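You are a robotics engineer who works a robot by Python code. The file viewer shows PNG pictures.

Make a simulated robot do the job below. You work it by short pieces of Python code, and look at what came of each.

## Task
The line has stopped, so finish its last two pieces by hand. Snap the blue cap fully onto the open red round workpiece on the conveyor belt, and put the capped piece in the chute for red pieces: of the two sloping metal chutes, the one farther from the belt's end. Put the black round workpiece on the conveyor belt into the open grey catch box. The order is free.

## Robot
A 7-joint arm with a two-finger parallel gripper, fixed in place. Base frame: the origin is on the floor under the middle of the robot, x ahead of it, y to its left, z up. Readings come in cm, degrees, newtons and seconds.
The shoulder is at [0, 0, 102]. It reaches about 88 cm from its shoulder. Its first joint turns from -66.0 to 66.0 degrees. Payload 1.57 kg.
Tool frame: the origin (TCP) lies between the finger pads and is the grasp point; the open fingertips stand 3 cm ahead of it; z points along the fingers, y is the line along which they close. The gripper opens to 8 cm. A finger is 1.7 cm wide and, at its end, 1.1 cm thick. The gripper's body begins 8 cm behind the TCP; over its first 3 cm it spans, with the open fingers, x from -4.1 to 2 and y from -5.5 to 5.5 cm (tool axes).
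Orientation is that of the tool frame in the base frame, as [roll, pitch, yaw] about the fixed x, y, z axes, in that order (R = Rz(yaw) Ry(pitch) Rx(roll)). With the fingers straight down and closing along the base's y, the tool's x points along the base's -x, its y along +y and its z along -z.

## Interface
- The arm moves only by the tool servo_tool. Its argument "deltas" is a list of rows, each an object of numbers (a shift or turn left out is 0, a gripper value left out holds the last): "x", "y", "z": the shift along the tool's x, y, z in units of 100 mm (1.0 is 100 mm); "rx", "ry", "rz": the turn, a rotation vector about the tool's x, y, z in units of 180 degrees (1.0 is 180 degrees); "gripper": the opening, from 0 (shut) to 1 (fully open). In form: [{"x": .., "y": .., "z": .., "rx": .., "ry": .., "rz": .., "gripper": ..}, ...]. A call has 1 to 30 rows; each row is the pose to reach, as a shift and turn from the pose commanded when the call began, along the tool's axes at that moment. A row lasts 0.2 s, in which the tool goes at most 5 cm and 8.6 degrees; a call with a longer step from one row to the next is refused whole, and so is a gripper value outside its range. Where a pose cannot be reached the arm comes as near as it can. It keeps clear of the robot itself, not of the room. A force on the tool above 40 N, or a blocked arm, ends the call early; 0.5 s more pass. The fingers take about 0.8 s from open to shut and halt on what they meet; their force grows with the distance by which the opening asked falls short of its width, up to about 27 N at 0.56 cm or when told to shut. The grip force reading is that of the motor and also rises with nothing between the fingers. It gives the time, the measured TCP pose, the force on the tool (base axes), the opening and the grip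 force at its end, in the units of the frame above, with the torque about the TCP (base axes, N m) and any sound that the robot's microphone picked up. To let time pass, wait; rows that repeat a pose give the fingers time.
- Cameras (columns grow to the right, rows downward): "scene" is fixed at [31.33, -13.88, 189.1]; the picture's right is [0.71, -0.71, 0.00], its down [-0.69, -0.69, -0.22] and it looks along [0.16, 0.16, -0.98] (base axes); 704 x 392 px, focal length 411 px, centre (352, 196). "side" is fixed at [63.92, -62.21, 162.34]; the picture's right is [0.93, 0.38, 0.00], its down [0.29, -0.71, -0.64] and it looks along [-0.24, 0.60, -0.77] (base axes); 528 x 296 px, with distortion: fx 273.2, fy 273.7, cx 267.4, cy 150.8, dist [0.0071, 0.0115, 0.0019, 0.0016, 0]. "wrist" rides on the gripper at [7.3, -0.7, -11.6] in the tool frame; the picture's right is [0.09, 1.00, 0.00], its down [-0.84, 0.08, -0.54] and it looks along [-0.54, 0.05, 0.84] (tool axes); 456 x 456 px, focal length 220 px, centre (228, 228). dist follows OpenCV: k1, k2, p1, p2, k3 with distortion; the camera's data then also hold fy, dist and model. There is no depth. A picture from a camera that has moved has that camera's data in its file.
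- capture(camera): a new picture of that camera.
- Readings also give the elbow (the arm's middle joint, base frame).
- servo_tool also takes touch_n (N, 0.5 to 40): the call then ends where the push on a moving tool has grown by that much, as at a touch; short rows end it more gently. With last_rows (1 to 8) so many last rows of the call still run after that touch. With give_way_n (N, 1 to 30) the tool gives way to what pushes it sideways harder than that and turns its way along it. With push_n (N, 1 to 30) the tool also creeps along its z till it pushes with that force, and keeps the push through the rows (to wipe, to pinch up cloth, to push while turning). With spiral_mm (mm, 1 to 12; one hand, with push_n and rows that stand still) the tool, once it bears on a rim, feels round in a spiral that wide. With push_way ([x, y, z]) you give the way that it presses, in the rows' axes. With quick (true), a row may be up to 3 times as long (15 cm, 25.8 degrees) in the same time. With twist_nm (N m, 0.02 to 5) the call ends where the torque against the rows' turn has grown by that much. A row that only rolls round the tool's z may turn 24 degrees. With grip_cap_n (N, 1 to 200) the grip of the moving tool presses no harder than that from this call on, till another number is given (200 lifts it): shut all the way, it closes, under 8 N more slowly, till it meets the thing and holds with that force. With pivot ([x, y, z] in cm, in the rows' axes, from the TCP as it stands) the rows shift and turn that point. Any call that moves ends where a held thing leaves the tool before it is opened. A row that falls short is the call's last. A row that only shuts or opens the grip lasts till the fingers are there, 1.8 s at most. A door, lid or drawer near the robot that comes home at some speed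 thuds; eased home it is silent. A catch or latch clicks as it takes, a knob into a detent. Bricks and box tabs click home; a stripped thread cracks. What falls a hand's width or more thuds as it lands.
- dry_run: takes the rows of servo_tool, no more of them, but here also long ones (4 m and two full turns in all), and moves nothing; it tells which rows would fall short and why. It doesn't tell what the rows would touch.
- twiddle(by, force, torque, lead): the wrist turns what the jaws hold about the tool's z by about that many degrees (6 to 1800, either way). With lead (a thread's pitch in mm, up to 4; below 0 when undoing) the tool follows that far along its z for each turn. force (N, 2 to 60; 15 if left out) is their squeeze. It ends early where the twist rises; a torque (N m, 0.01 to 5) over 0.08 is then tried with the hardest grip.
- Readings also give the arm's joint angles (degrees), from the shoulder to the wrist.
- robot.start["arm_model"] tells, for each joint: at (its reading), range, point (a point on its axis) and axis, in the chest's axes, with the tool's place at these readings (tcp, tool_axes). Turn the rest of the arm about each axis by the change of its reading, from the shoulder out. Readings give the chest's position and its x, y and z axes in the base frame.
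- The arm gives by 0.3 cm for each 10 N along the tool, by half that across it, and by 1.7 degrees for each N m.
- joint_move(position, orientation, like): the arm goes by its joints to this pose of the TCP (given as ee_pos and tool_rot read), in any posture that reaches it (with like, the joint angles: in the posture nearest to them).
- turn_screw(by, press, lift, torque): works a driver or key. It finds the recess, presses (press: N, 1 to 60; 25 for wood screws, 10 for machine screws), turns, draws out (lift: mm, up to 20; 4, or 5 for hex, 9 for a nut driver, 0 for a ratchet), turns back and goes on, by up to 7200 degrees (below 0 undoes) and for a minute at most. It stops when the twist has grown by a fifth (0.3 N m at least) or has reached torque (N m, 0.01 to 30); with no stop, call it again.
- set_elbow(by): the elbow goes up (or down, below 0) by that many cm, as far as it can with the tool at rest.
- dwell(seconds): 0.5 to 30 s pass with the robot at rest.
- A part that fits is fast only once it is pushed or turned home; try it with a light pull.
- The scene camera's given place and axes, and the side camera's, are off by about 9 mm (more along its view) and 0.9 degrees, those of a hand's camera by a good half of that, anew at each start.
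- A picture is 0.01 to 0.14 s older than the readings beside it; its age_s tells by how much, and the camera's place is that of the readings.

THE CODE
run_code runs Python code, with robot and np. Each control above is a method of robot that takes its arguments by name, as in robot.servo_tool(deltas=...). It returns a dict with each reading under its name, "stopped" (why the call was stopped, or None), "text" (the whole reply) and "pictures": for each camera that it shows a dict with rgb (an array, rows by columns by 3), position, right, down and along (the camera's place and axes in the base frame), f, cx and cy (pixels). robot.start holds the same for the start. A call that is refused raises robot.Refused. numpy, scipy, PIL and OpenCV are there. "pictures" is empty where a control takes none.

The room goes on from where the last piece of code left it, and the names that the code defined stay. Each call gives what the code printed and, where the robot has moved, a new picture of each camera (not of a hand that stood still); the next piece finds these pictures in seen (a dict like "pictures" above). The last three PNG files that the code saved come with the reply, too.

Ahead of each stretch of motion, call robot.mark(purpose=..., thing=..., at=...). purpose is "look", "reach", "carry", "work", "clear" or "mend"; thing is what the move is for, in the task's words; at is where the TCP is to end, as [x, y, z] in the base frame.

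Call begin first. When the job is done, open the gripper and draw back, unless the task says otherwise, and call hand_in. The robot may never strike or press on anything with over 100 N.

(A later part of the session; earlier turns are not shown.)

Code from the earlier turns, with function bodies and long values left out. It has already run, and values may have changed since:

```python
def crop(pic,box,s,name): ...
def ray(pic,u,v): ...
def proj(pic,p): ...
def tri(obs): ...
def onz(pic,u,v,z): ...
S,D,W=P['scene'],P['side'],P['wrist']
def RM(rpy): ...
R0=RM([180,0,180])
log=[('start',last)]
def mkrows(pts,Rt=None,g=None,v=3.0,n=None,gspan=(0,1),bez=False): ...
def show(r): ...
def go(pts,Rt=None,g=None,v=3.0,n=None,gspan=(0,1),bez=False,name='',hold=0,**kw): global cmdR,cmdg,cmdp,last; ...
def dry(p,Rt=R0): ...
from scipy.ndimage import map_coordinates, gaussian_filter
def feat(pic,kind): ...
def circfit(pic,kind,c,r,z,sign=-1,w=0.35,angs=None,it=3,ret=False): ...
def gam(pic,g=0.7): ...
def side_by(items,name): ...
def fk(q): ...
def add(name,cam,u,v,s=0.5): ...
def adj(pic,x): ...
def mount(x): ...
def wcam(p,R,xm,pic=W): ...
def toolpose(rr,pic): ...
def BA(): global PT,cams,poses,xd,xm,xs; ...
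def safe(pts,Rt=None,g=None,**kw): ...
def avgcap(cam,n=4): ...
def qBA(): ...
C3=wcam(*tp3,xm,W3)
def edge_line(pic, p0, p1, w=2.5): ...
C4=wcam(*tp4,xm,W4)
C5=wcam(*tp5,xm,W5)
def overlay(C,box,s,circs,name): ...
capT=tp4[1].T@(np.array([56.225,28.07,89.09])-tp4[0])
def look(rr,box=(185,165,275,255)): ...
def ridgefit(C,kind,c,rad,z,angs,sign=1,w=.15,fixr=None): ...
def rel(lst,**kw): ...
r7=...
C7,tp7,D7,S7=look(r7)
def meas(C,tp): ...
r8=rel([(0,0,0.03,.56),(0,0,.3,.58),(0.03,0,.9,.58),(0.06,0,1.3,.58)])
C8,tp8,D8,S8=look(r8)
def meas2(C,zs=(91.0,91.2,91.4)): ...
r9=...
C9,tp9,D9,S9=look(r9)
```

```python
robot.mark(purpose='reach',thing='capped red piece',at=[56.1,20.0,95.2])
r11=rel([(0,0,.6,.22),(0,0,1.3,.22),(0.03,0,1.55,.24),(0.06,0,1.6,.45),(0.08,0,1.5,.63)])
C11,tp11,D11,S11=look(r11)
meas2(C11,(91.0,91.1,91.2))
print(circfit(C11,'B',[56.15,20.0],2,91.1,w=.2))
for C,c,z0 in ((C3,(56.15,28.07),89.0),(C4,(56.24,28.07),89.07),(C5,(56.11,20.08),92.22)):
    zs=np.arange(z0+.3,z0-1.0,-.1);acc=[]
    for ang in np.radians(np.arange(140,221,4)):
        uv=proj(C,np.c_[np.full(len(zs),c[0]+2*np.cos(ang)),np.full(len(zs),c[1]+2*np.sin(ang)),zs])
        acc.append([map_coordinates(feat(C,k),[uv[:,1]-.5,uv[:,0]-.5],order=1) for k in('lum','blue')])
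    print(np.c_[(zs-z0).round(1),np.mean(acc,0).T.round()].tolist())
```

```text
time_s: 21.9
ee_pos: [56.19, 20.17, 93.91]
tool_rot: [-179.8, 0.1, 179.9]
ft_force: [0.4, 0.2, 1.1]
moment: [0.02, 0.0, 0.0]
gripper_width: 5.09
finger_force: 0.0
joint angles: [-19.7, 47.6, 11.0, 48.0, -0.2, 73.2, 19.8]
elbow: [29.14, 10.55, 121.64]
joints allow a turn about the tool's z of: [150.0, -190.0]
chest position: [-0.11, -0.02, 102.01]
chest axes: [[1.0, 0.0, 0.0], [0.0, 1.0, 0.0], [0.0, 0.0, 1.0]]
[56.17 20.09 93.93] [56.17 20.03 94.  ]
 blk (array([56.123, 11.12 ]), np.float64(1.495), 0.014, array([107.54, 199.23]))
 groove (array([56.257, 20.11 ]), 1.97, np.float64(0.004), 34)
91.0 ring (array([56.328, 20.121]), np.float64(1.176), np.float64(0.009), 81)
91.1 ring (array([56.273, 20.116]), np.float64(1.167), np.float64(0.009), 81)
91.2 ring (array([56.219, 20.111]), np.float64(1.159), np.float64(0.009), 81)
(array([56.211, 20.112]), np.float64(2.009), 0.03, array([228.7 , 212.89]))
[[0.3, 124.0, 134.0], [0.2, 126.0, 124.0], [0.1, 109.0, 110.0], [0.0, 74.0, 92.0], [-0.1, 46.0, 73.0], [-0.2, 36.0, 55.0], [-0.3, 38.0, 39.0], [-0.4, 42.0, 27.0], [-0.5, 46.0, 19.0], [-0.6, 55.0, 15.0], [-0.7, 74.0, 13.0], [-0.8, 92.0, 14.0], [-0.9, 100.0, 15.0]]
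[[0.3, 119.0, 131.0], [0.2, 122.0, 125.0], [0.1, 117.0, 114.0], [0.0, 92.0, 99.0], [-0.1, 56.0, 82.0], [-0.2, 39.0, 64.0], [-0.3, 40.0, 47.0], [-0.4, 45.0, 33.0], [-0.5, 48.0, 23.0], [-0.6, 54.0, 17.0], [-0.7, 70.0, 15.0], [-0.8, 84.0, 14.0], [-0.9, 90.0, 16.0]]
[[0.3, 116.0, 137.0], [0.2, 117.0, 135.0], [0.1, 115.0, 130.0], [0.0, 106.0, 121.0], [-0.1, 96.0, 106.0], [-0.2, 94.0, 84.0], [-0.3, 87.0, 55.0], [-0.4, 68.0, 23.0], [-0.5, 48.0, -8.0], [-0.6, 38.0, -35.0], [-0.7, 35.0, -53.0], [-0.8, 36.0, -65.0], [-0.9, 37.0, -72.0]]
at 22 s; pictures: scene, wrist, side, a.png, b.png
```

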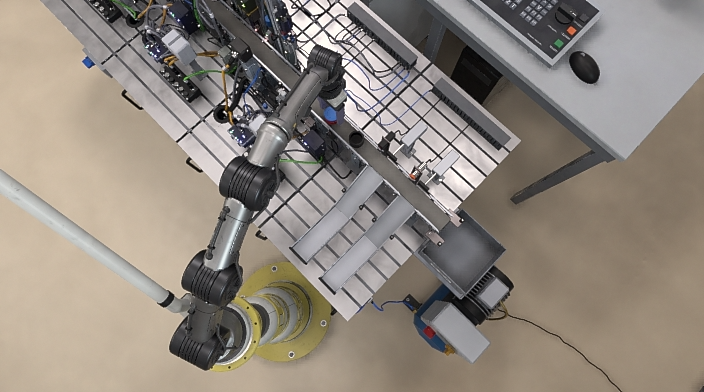

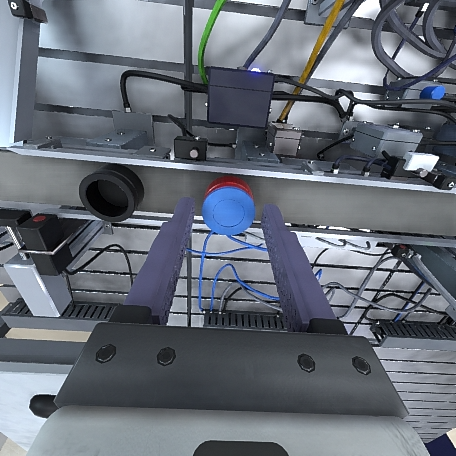

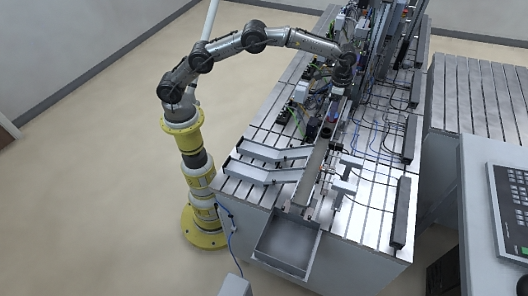

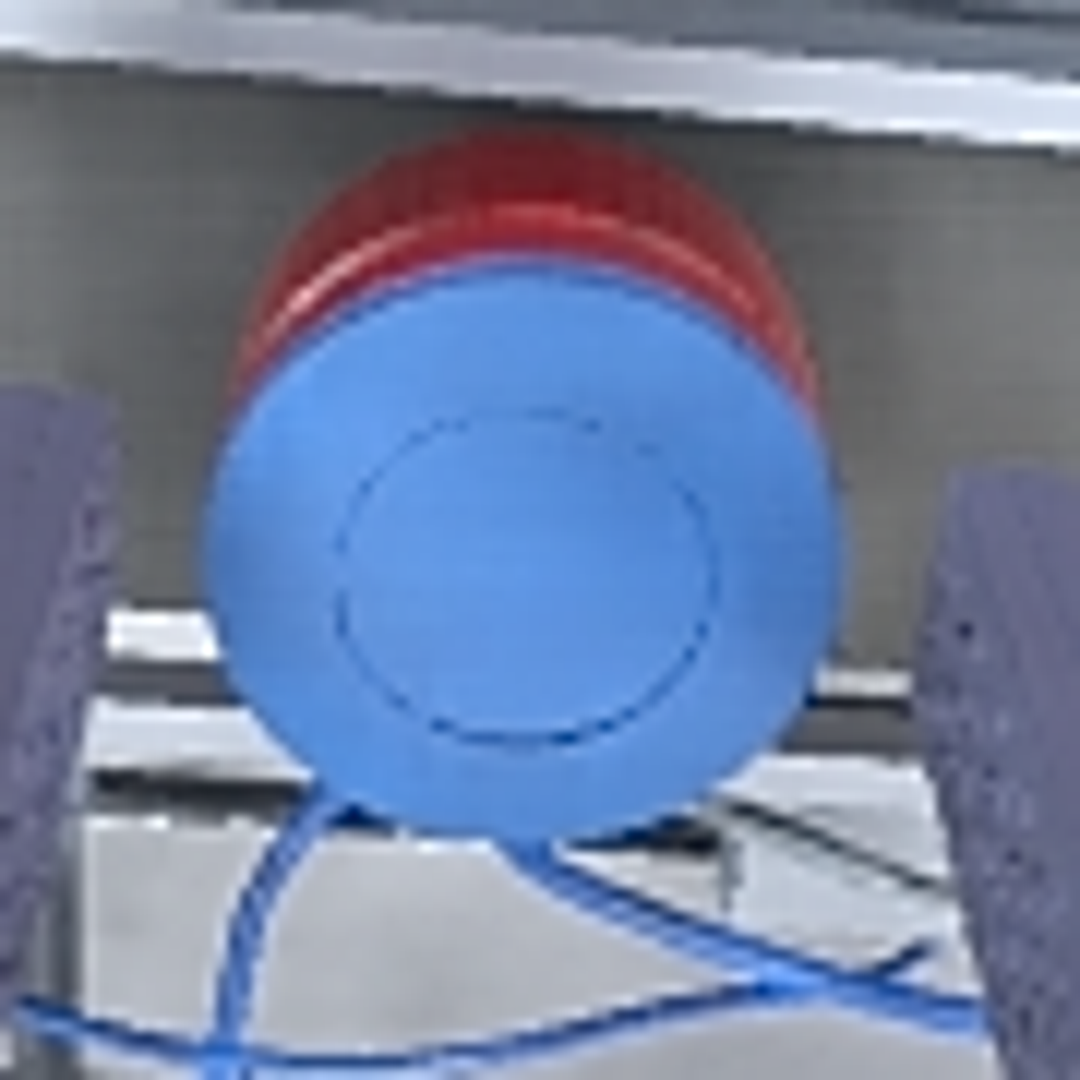

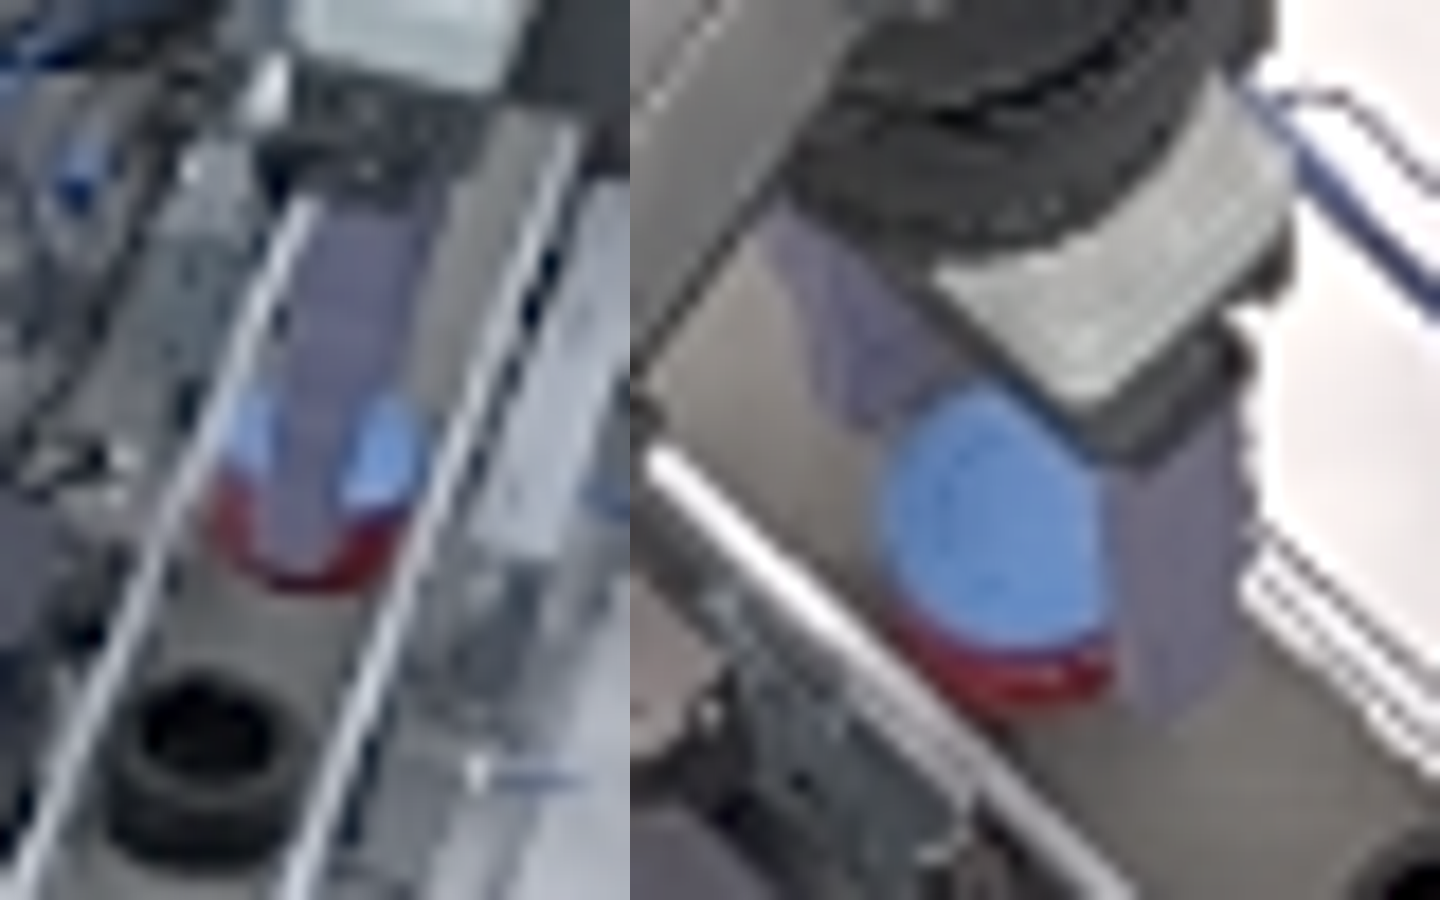

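```python
robot.mark(purpose='reach',thing='capped red piece',at=[56.12,20.1,94.17])
r12=rel([(-.05,0,.24,.58),(-.05,0,.24,0.0)],grip_cap_n=10)
robot.mark(purpose='carry',thing='capped red piece',at=[56.1,20.1,97.7])
r13=rel([(0,0,.3),(0,0,1.1),(0,0,2.3),(0,0,3.2),(0,0,3.5)])
C13,tp13,D13,S13=look(r13)
print(ridgefit(C13,'lum',tp13[0][:2]+[.15,0],1.2,tp13[0][2]-3.1,np.arange(0,360,4),-1,w=.2))
print(ridgefit(C13,'lum',tp13[0][:2]+[.15,0],1.97,tp13[0][2]-3.1-1.06,np.arange(125,236,3),1,fixr=1.97))
side_by([(gam(D13),(315,80,355,135),16),(gam(S13),(310,80,355,135),16)],'b.png')
side_by([(D13,(215,130,320,195),13)],'c.png')
```

```text
time_s: 23.6
ee_pos: [56.09, 19.94, 94.12]
tool_rot: [-179.8, 0.2, 179.9]
ft_force: [-0.3, 0.1, 1.2]
moment: [0.0, 0.01, 0.0]
gripper_width: 3.9
finger_force: 8.4
joint angles: [-19.7, 47.4, 11.0, 48.1, -0.1, 73.4, 19.8]
elbow: [29.0, 10.42, 121.73]
joints allow a turn about the tool's z of: [150.0, -190.0]
chest position: [-0.11, -0.02, 102.01]
chest axes: [[1.0, 0.0, 0.0], [0.0, 1.0, 0.0], [0.0, 0.0, 1.0]]
time_s: 25.0
ee_pos: [56.1, 20.02, 97.69]
tool_rot: [-179.8, 0.1, 179.9]
ft_force: [-0.2, 0.7, -0.3]
moment: [-0.01, 0.01, 0.02]
gripper_width: 3.97
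finger_force: 0.0
joint angles: [-19.7, 47.3, 8.3, 45.5, -0.1, 78.8, 19.8]
elbow: [28.97, 10.42, 122.44]
joints allow a turn about the tool's z of: [150.0, -190.0]
chest position: [-0.11, -0.02, 102.01]
chest axes: [[1.0, 0.0, 0.0], [0.0, 1.0, 0.0], [0.0, 0.0, 1.0]]
[56.14 20.04 97.71] [56.06 20.03 97.74]
(array([56.21 , 20.065]), np.float64(1.26), np.float64(0.046), 43)
(array([56.161, 19.927]), 1.97, np.float64(0.029), 13)
at 26 s; pictures: scene, wrist, side, a.png, b.png, c.png
```

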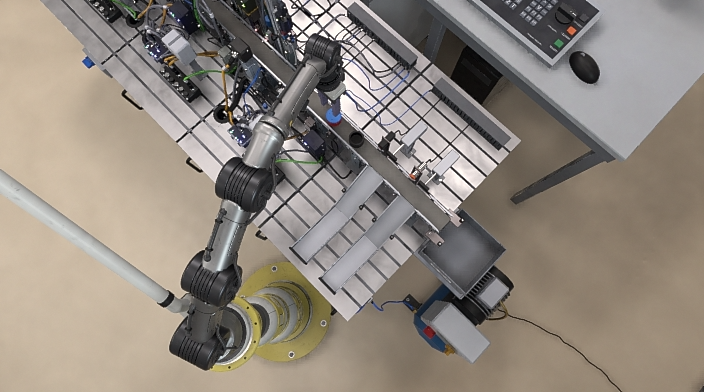

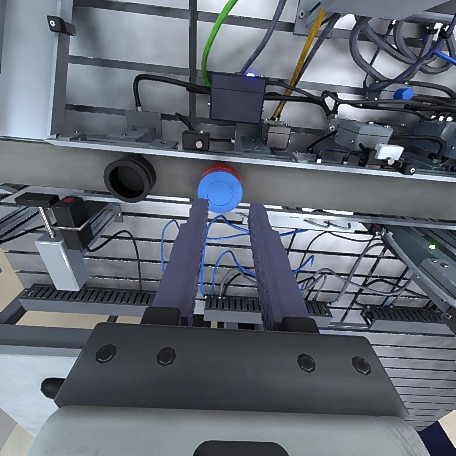

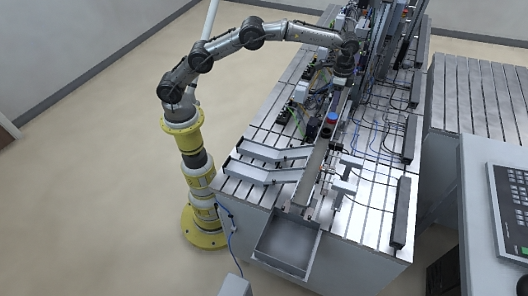

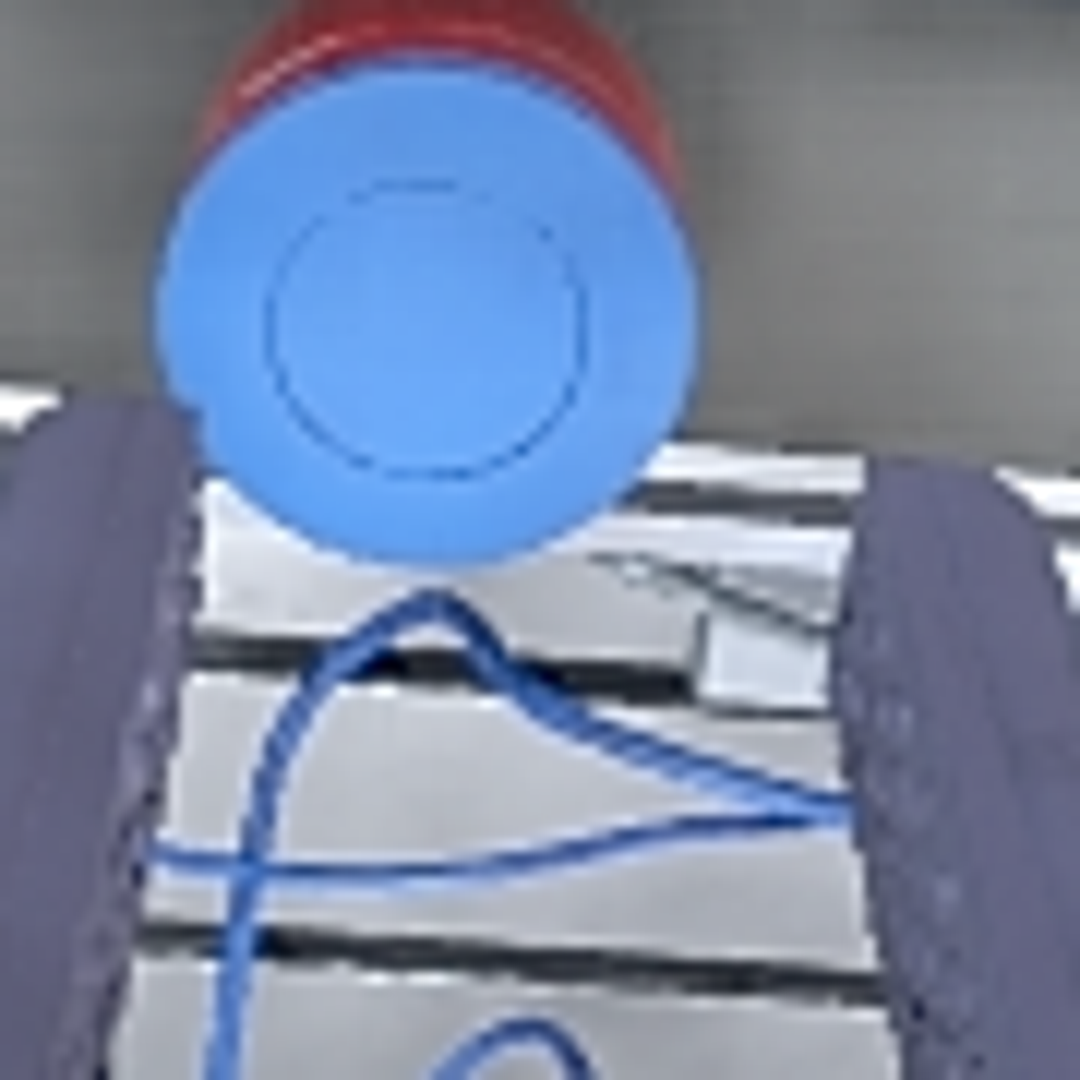

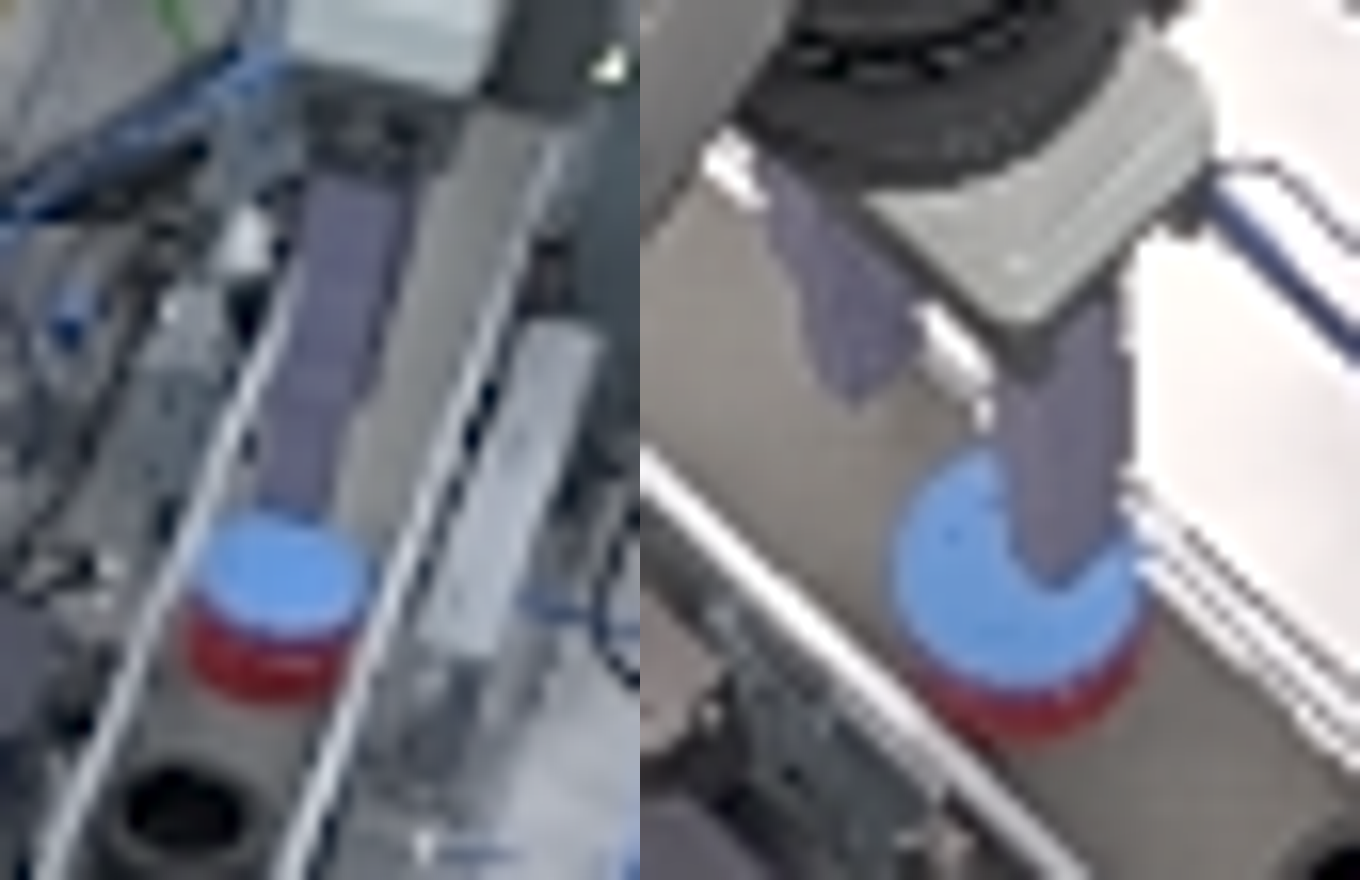

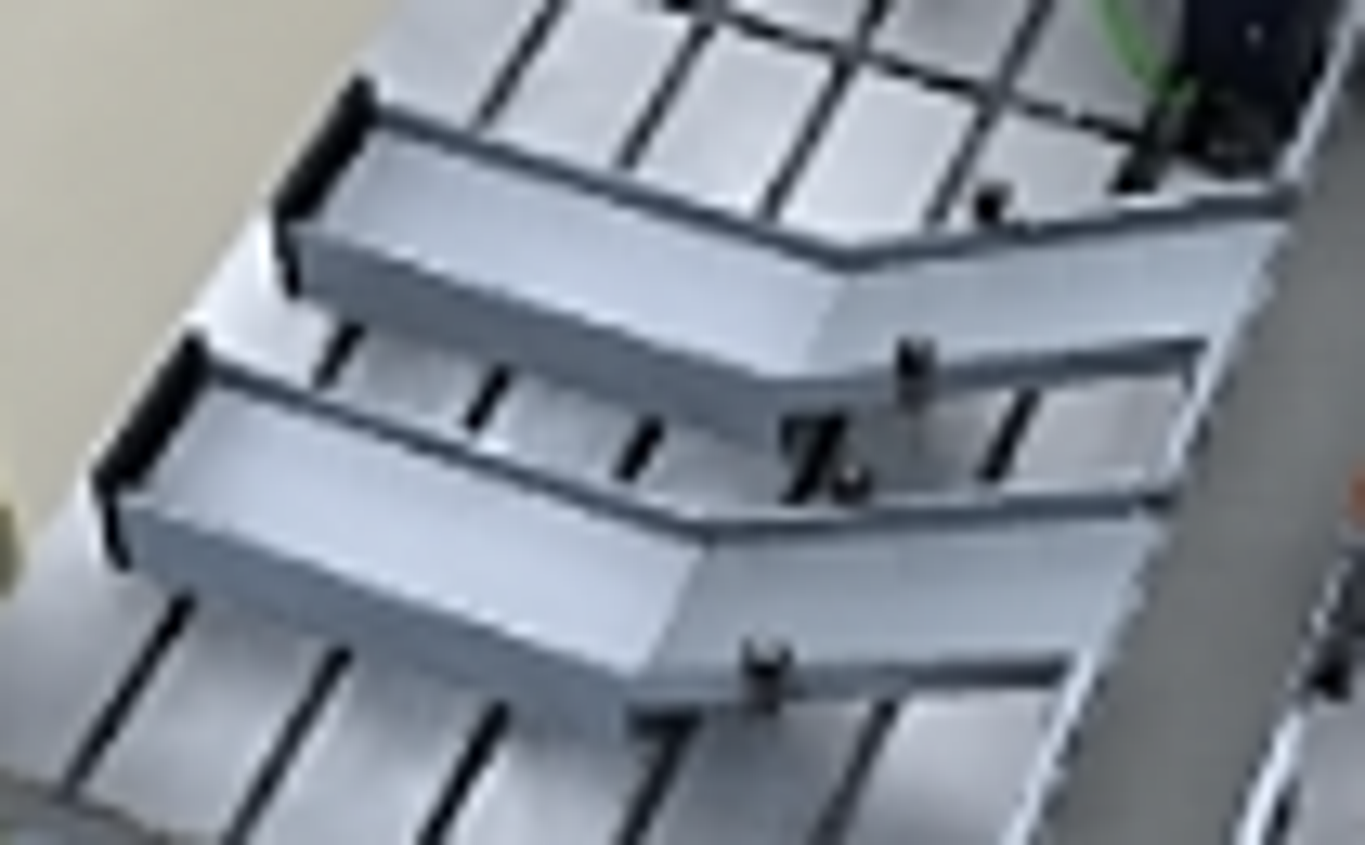

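```python
Wn=avgcap('wrist');C14=wcam(*tp13,xm,Wn)
print(circfit(C14,'lum',PT['blk'][:2],1.5,90.65,sign=1,w=.2))
for z in (90.9,91.0,91.1,91.2):
    c=onz(C14,185+427/12,165+330/12,z)[:2];print(z,ridgefit(C14,'lum',c,1.2,z,np.arange(0,360,4),-1,w=.2))
print('groove',ridgefit(C14,'lum',c,1.97,90.0,np.arange(125,236,3),1,fixr=1.97))
side_by([(gam(C13,.8),(180,150,270,240),7),(gam(C14,.8),(180,150,270,240),7)],'a.png')
side_by([(gam(W,1.3),(150,0,230,220),5)],'b.png')
side_by([(gam(S13,1.2),(280,155,390,275),9)],'c.png')
print(r12['stopped'],r13['stopped'],[k for k in r13])
```

```text
(array([56.273, 11.04 ]), np.float64(1.504), 0.011, array([127.29, 182.67]))
90.9 (array([56.467, 19.331]), np.float64(1.182), np.float64(0.01), 59)
91.0 (array([56.423, 19.331]), np.float64(1.175), np.float64(0.01), 59)
91.1 (array([56.379, 19.331]), np.float64(1.169), np.float64(0.01), 59)
91.2 (array([56.335, 19.331]), np.float64(1.162), np.float64(0.01), 59)
groove (array([56.362, 19.32 ]), 1.97, np.float64(0.007), 33)
None None ['stopped', 'text', 'time_s', 'ee_pos', 'tool_rot', 'ft_force', 'moment', 'gripper_width', 'finger_force', 'joint angles', 'elbow', "joints allow a turn about the tool's z of", 'chest position', 'chest axes', 'pictures']
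at 27 s; pictures: a.png, b.png, c.png
```

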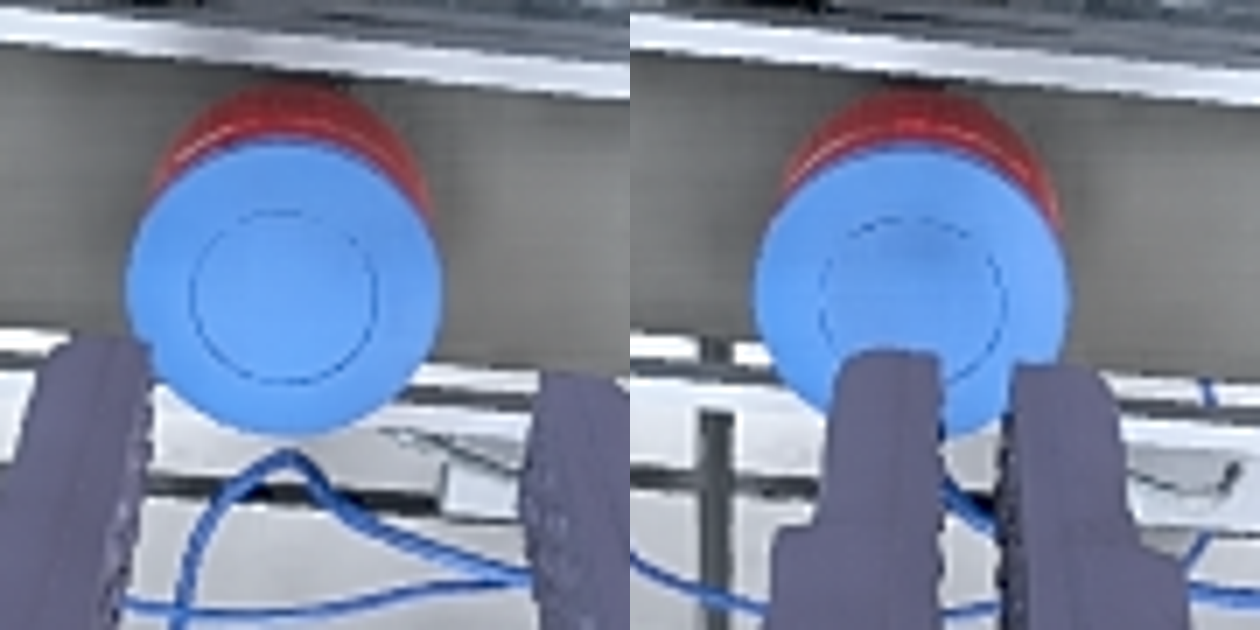

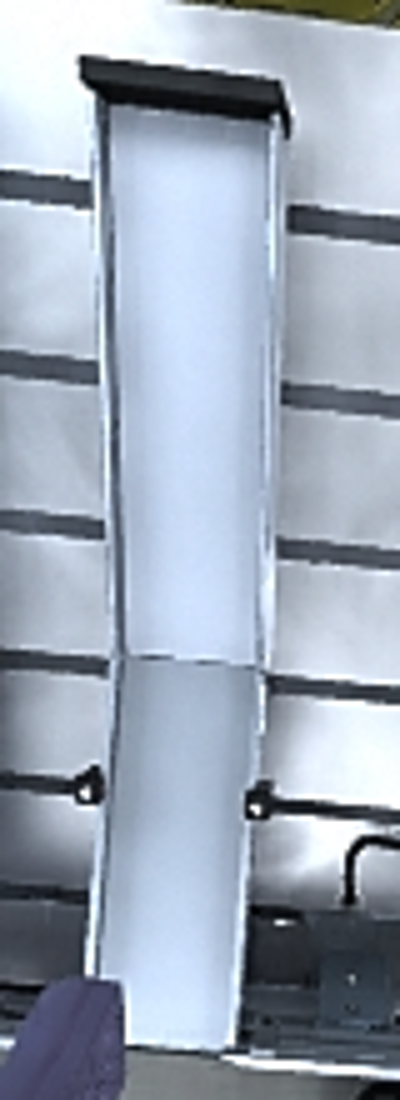

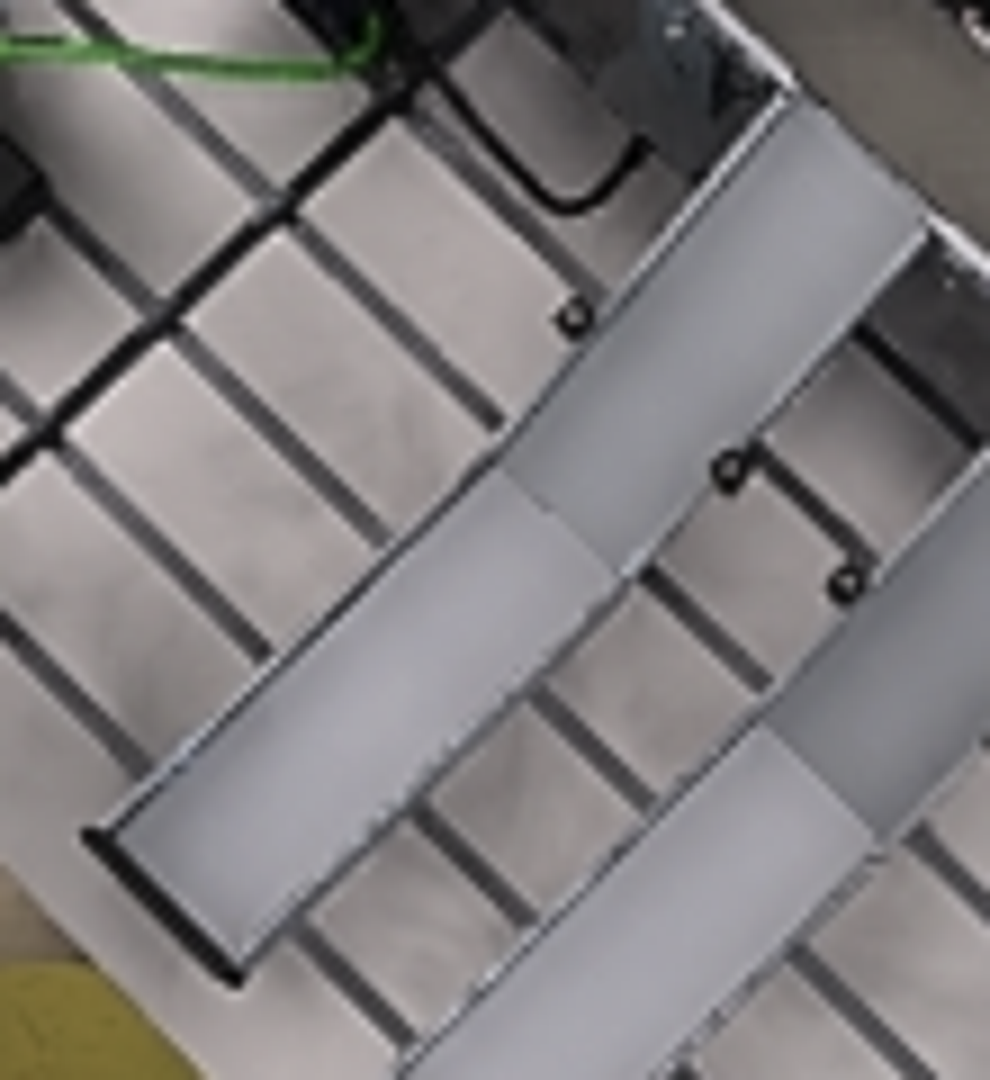

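```python
robot.mark(purpose='mend',thing='capped red piece',at=[56.04,19.34,94.12])
r14=rel([(0,-.15,-.15,.68),(0,-.4,-.5,.68),(-.02,-.6,-1.0,.68),(-.02,-.7,-1.5,.68),(-.02,-.7,-2.0,.68),(-.02,-.7,-2.5,.68),(-.02,-.7,-3.0,.68),(-.02,-.7,-3.4,.66),(-.02,-.7,-3.56,.62)],touch_n=4,grip_cap_n=200)
assert not r14['stopped']
C15,tp15,_,_=look(r14)
c=ridgefit(C15,'lum',[56.24,19.34],1.2,91.05,np.arange(0,360,4),-1,w=.25);print(c)
assert abs(tp15[0][2]-94.12)<.12 and abs(c[0][1]-tp15[0][1])<.3
r15=rel([(0,0,0,.45)])
assert r15['finger_force']>12
robot.mark(purpose='carry',thing='capped red piece',at=[56.04,19.34,95.3])
r16=rel([(0,0,.3,.45),(0,0,.9,.45),(0,0,1.2,.45)])
C16,tp16,D16,S16=look(r16)
print(ridgefit(C16,'lum',tp16[0][:2]+[.2,0],1.2,tp16[0][2]-3.07,np.arange(0,360,4),-1,w=.25))
print(ridgefit(C16,'lum',tp16[0][:2]+[.2,0],1.97,tp16[0][2]-3.07-1.05,np.arange(125,236,3),1,fixr=1.97))
side_by([(gam(C15,.8),(185,160,275,250),7),(gam(C16,.8),(185,160,275,250),7)],'a.png')
```

```text
time_s: 29.6
ee_pos: [56.04, 19.26, 94.07]
tool_rot: [-179.8, 0.1, 179.9]
ft_force: [0.2, -0.5, -0.2]
moment: [0.02, -0.02, 0.0]
gripper_width: 4.92
finger_force: 0.1
joint angles: [-19.1, 46.6, 11.5, 49.0, -0.2, 72.9, 19.2]
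elbow: [28.75, 10.17, 122.01]
joints allow a turn about the tool's z of: [150.0, -190.0]
chest position: [-0.11, -0.02, 102.01]
chest axes: [[1.0, 0.0, 0.0], [0.0, 1.0, 0.0], [0.0, 0.0, 1.0]]
[56.06 19.27 94.15] [55.99 19.31 94.14]
(array([56.304, 19.294]), np.float64(1.171), np.float64(0.007), 77)
time_s: 30.4
ee_pos: [56.04, 19.26, 94.08]
tool_rot: [-179.8, 0.1, 179.9]
ft_force: [0.1, -0.6, 0.1]
mean force: [0.11, 0.04, 0.02]
moment: [0.0, 0.01, 0.01]
gripper_width: 3.88
finger_force: 12.9
joint angles: [-19.1, 46.6, 11.5, 49.0, -0.2, 72.9, 19.2]
elbow: [28.75, 10.17, 122.01]
joints allow a turn about the tool's z of: [150.0, -190.0]
chest position: [-0.11, -0.02, 102.01]
chest axes: [[1.0, 0.0, 0.0], [0.0, 1.0, 0.0], [0.0, 0.0, 1.0]]
time_s: 31.3
ee_pos: [56.0, 19.4, 95.34]
tool_rot: [-179.8, 0.1, 179.9]
ft_force: [0.2, 0.5, -0.9]
moment: [0.01, -0.08, 0.0]
gripper_width: 3.88
finger_force: 13.0
joint angles: [-19.2, 46.5, 10.6, 48.3, -0.2, 74.6, 19.3]
elbow: [28.84, 9.93, 122.34]
joints allow a turn about the tool's z of: [150.0, -190.0]
chest position: [-0.11, -0.02, 102.01]
chest axes: [[1.0, 0.0, 0.0], [0.0, 1.0, 0.0], [0.0, 0.0, 1.0]]
[56.06 19.39 95.36] [55.96 19.41 95.31]
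(array([56.291, 19.414]), np.float64(1.169), np.float64(0.007), 75)
(array([56.253, 19.412]), 1.97, np.float64(0.008), 29)
at 31 s; pictures: scene, wrist, side, b.png, a.png
```

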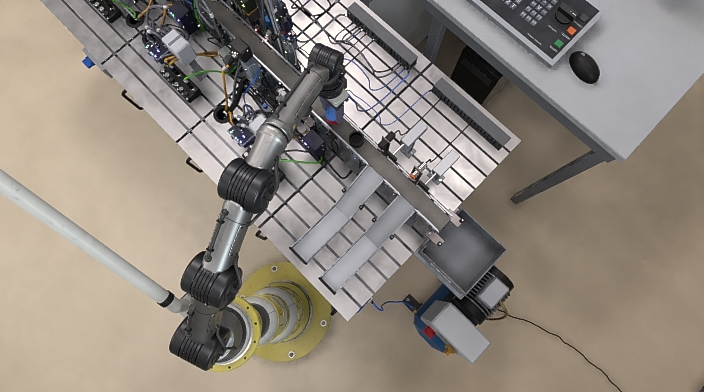

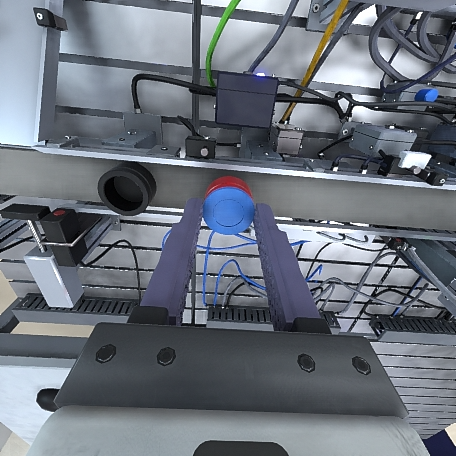

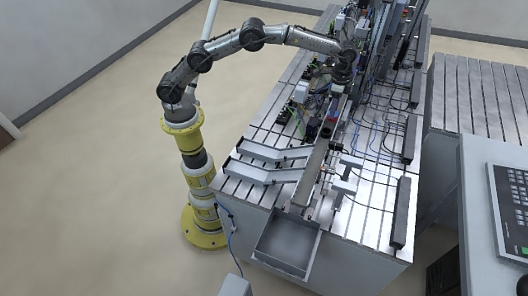

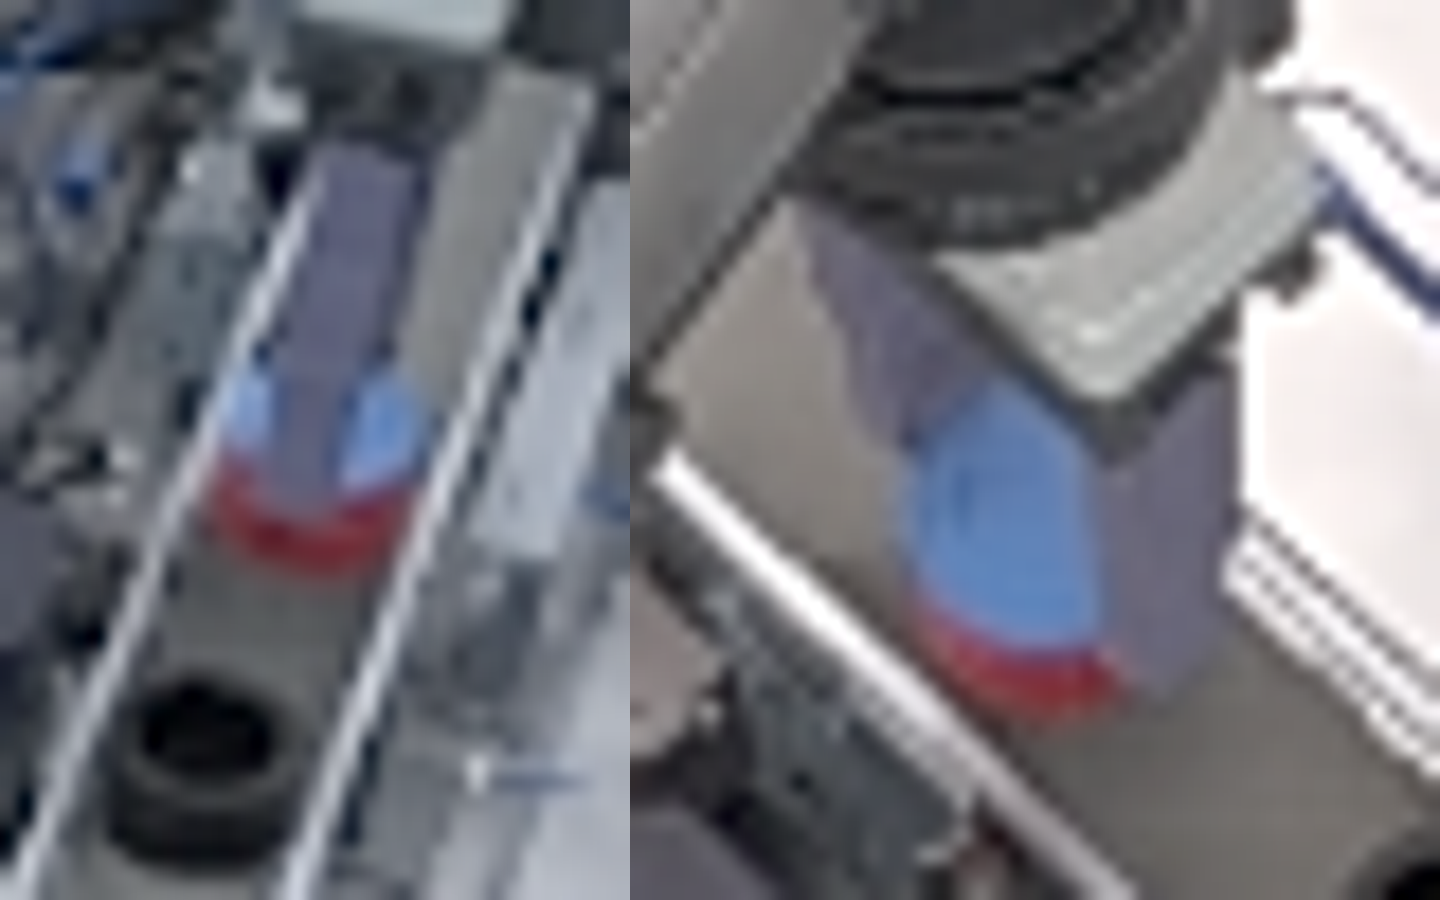

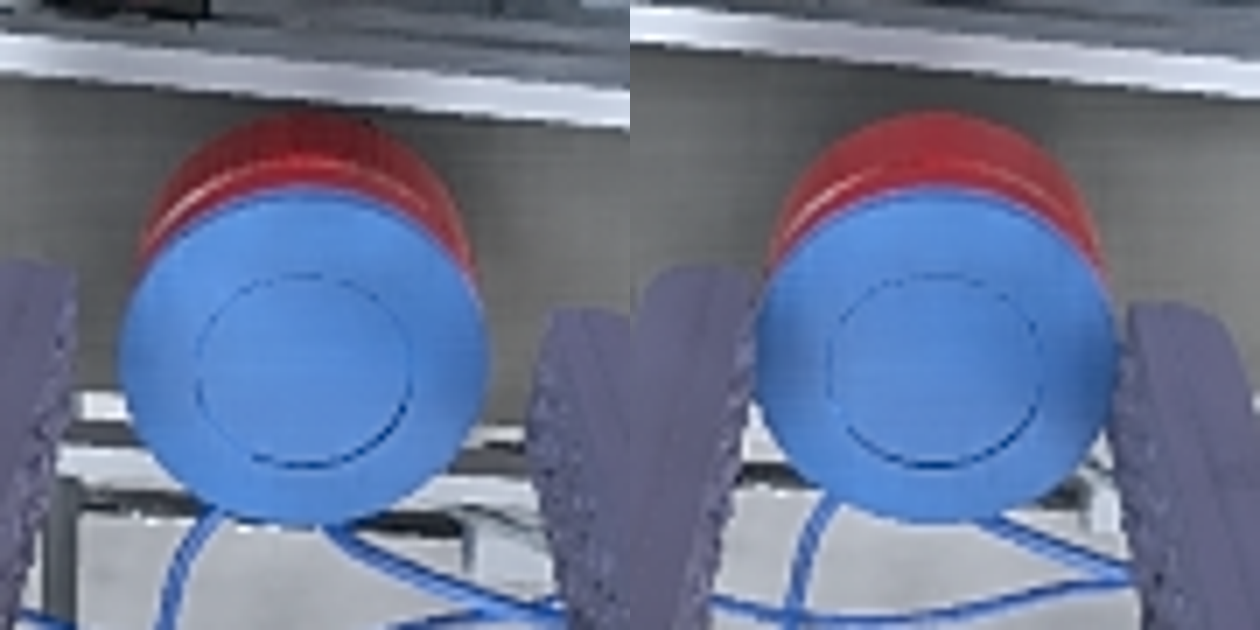

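```python
cS,cD,cW=cams['S'],cams['D'],cams['W0']
for nm,o in {
'knee floor +y':[(cS,280+503/9,155+466/9),(cD,215+845/13,130+272/13),(cW,150+256/5,665/5)],
'knee floor -y':[(cS,280+618/9,155+575/9),(cW,150+126/5,657/5)],
'end floor +y':[(cS,280+118/9,155+843/9),(cD,215+378/13,130+130/13),(cW,150+268/5,118/5)],
'stop top +y':[(cS,280+88/9,155+832/9),(cD,215+360/13,130+80/13),(cW,150+281/5,88/5)],
'stop top -y':[(cS,280+240/9,155+982/9),(cD,215+278/13,130+207/13),(cW,150+80/5,65/5)],
}.items(): print(nm,*tri(o))
print({k:PT[k].round(1) for k in('knob','ledblue','scr2')})
cmdp=np.array([56.03,19.38,95.34]);cmdR=RM([-179.8,0.1,179.9]);cmdg=.45
tg=[31.5,1.5,90.0]
pts=[[56.03,19.38,103],[53,15,103],[33,1.5,102],tg]
rows,path=mkrows(pts,R0,.45,v=3.5,bez=True);print(path.round(1));print(robot.dry_run(deltas=rows)['text'])
print(dry([31.5,1.5,85])['text'],dry([29,1.5,85])['text'])
```

```text
knee floor +y [40.99  3.94 80.3 ] [0.12, 0.04, 0.1]
knee floor -y [41.11 -0.97 80.45] [0.08, 0.08]
end floor +y [25.13  3.95 80.04] [0.15, 0.16, 0.02]
stop top +y [24.66  4.44 81.67] [0.03, 0.07, 0.05]
stop top -y [24.81 -1.59 81.98] [0.25, 0.1, 0.18]
{'knob': array([52.5, 17.3, 89.6]), 'ledblue': array([47. , 21.4, 83.8]), 'scr2': array([52.4, 34.4, 89.6])}
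[[ 56.   19.4  95.7]
 [ 56.   19.3  96.8]
 [ 55.7  18.9  98.5]
 [ 54.6  17.9 100.1]
 [ 52.8  16.3 101.2]
 [ 50.5  14.4 101.5]
 [ 48.   12.4 101.5]
 [ 45.3  10.4 101.1]
 [ 42.5   8.4 100.4]
 [ 39.9   6.6  99.4]
 [ 37.4   4.9  98.1]
 [ 35.3   3.5  96.6]
 [ 33.6   2.5  94.8]
 [ 32.4   1.9  93. ]
 [ 31.8   1.6  91.5]
 [ 31.6   1.5  90.4]
 [ 31.5   1.5  90. ]]
every row is in reach
every row is in reach every row is in reach
at 31 s; pictures: scene, wrist, side
```

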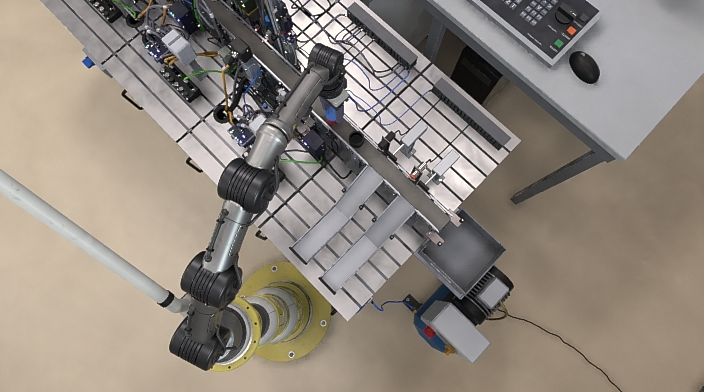

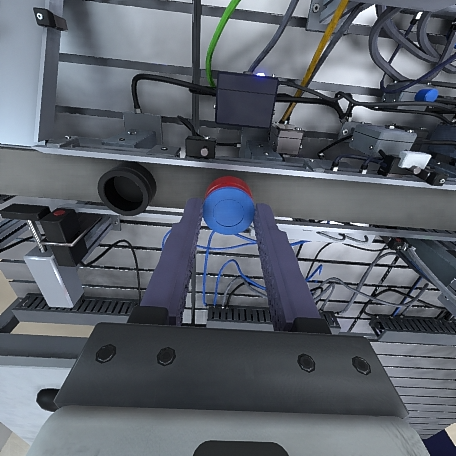

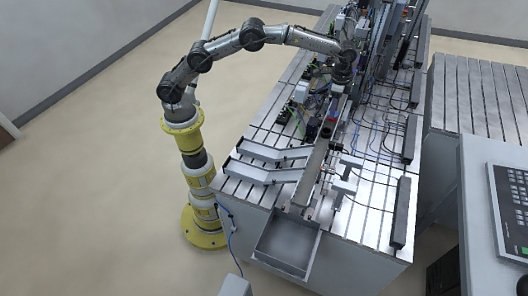

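```python
tg=[31.5,1.5,88.8]
pts=[[56.03,19.38,103],[53,15,103],[32,1.5,102],tg]
robot.mark(purpose='carry',thing='capped red piece',at=tg)
r17=safe(pts,R0,.45,v=3.3,bez=True,name='over chute')
def look2(rr,wb=(150,120,310,280),db=None,sb=None):
    Wn=avgcap('wrist');tp=toolpose(rr,Wn);print(tp[0].round(2))
    C=wcam(*tp,xm,Wn);crop(C,wb,1120//(wb[2]-wb[0]),'a.png')
    Dn=avgcap('side');Sn=avgcap('scene');p=tp[0]-[0,0,4]
    u,v=proj(cD,p).astype(int);u2,v2=proj(cS,p).astype(int)
    side_by([(gam(Dn,.85),db or (u-35,v-35,u+35,v+35),10),(gam(Sn,.85),sb or (u2-50,v2-50,u2+50,v2+50),7)],'b.png')
    return C,tp,Dn,Sn
C17,tp17,D17,S17=look2(r17,(130,80,330,280))
```

```text
time_s: 35.4
ee_pos: [31.52, 1.48, 88.86]
tool_rot: [-180.0, -0.4, 180.0]
ft_force: [-0.1, -0.2, 0.0]
moment: [0.02, -0.03, 0.01]
gripper_width: 3.88
finger_force: 12.5
joint angles: [-2.7, -1.2, 38.5, 108.8, 0.1, 34.3, 2.7]
elbow: [13.02, 0.61, 133.38]
joints allow a turn about the tool's z of: [170.0, -170.0]
chest position: [-0.11, -0.02, 102.01]
chest axes: [[1.0, 0.0, 0.0], [0.0, 1.0, 0.0], [0.0, 0.0, 1.0]]
[31.54  1.46 88.85]
at 35 s; pictures: scene, wrist, side, a.png, b.png
```

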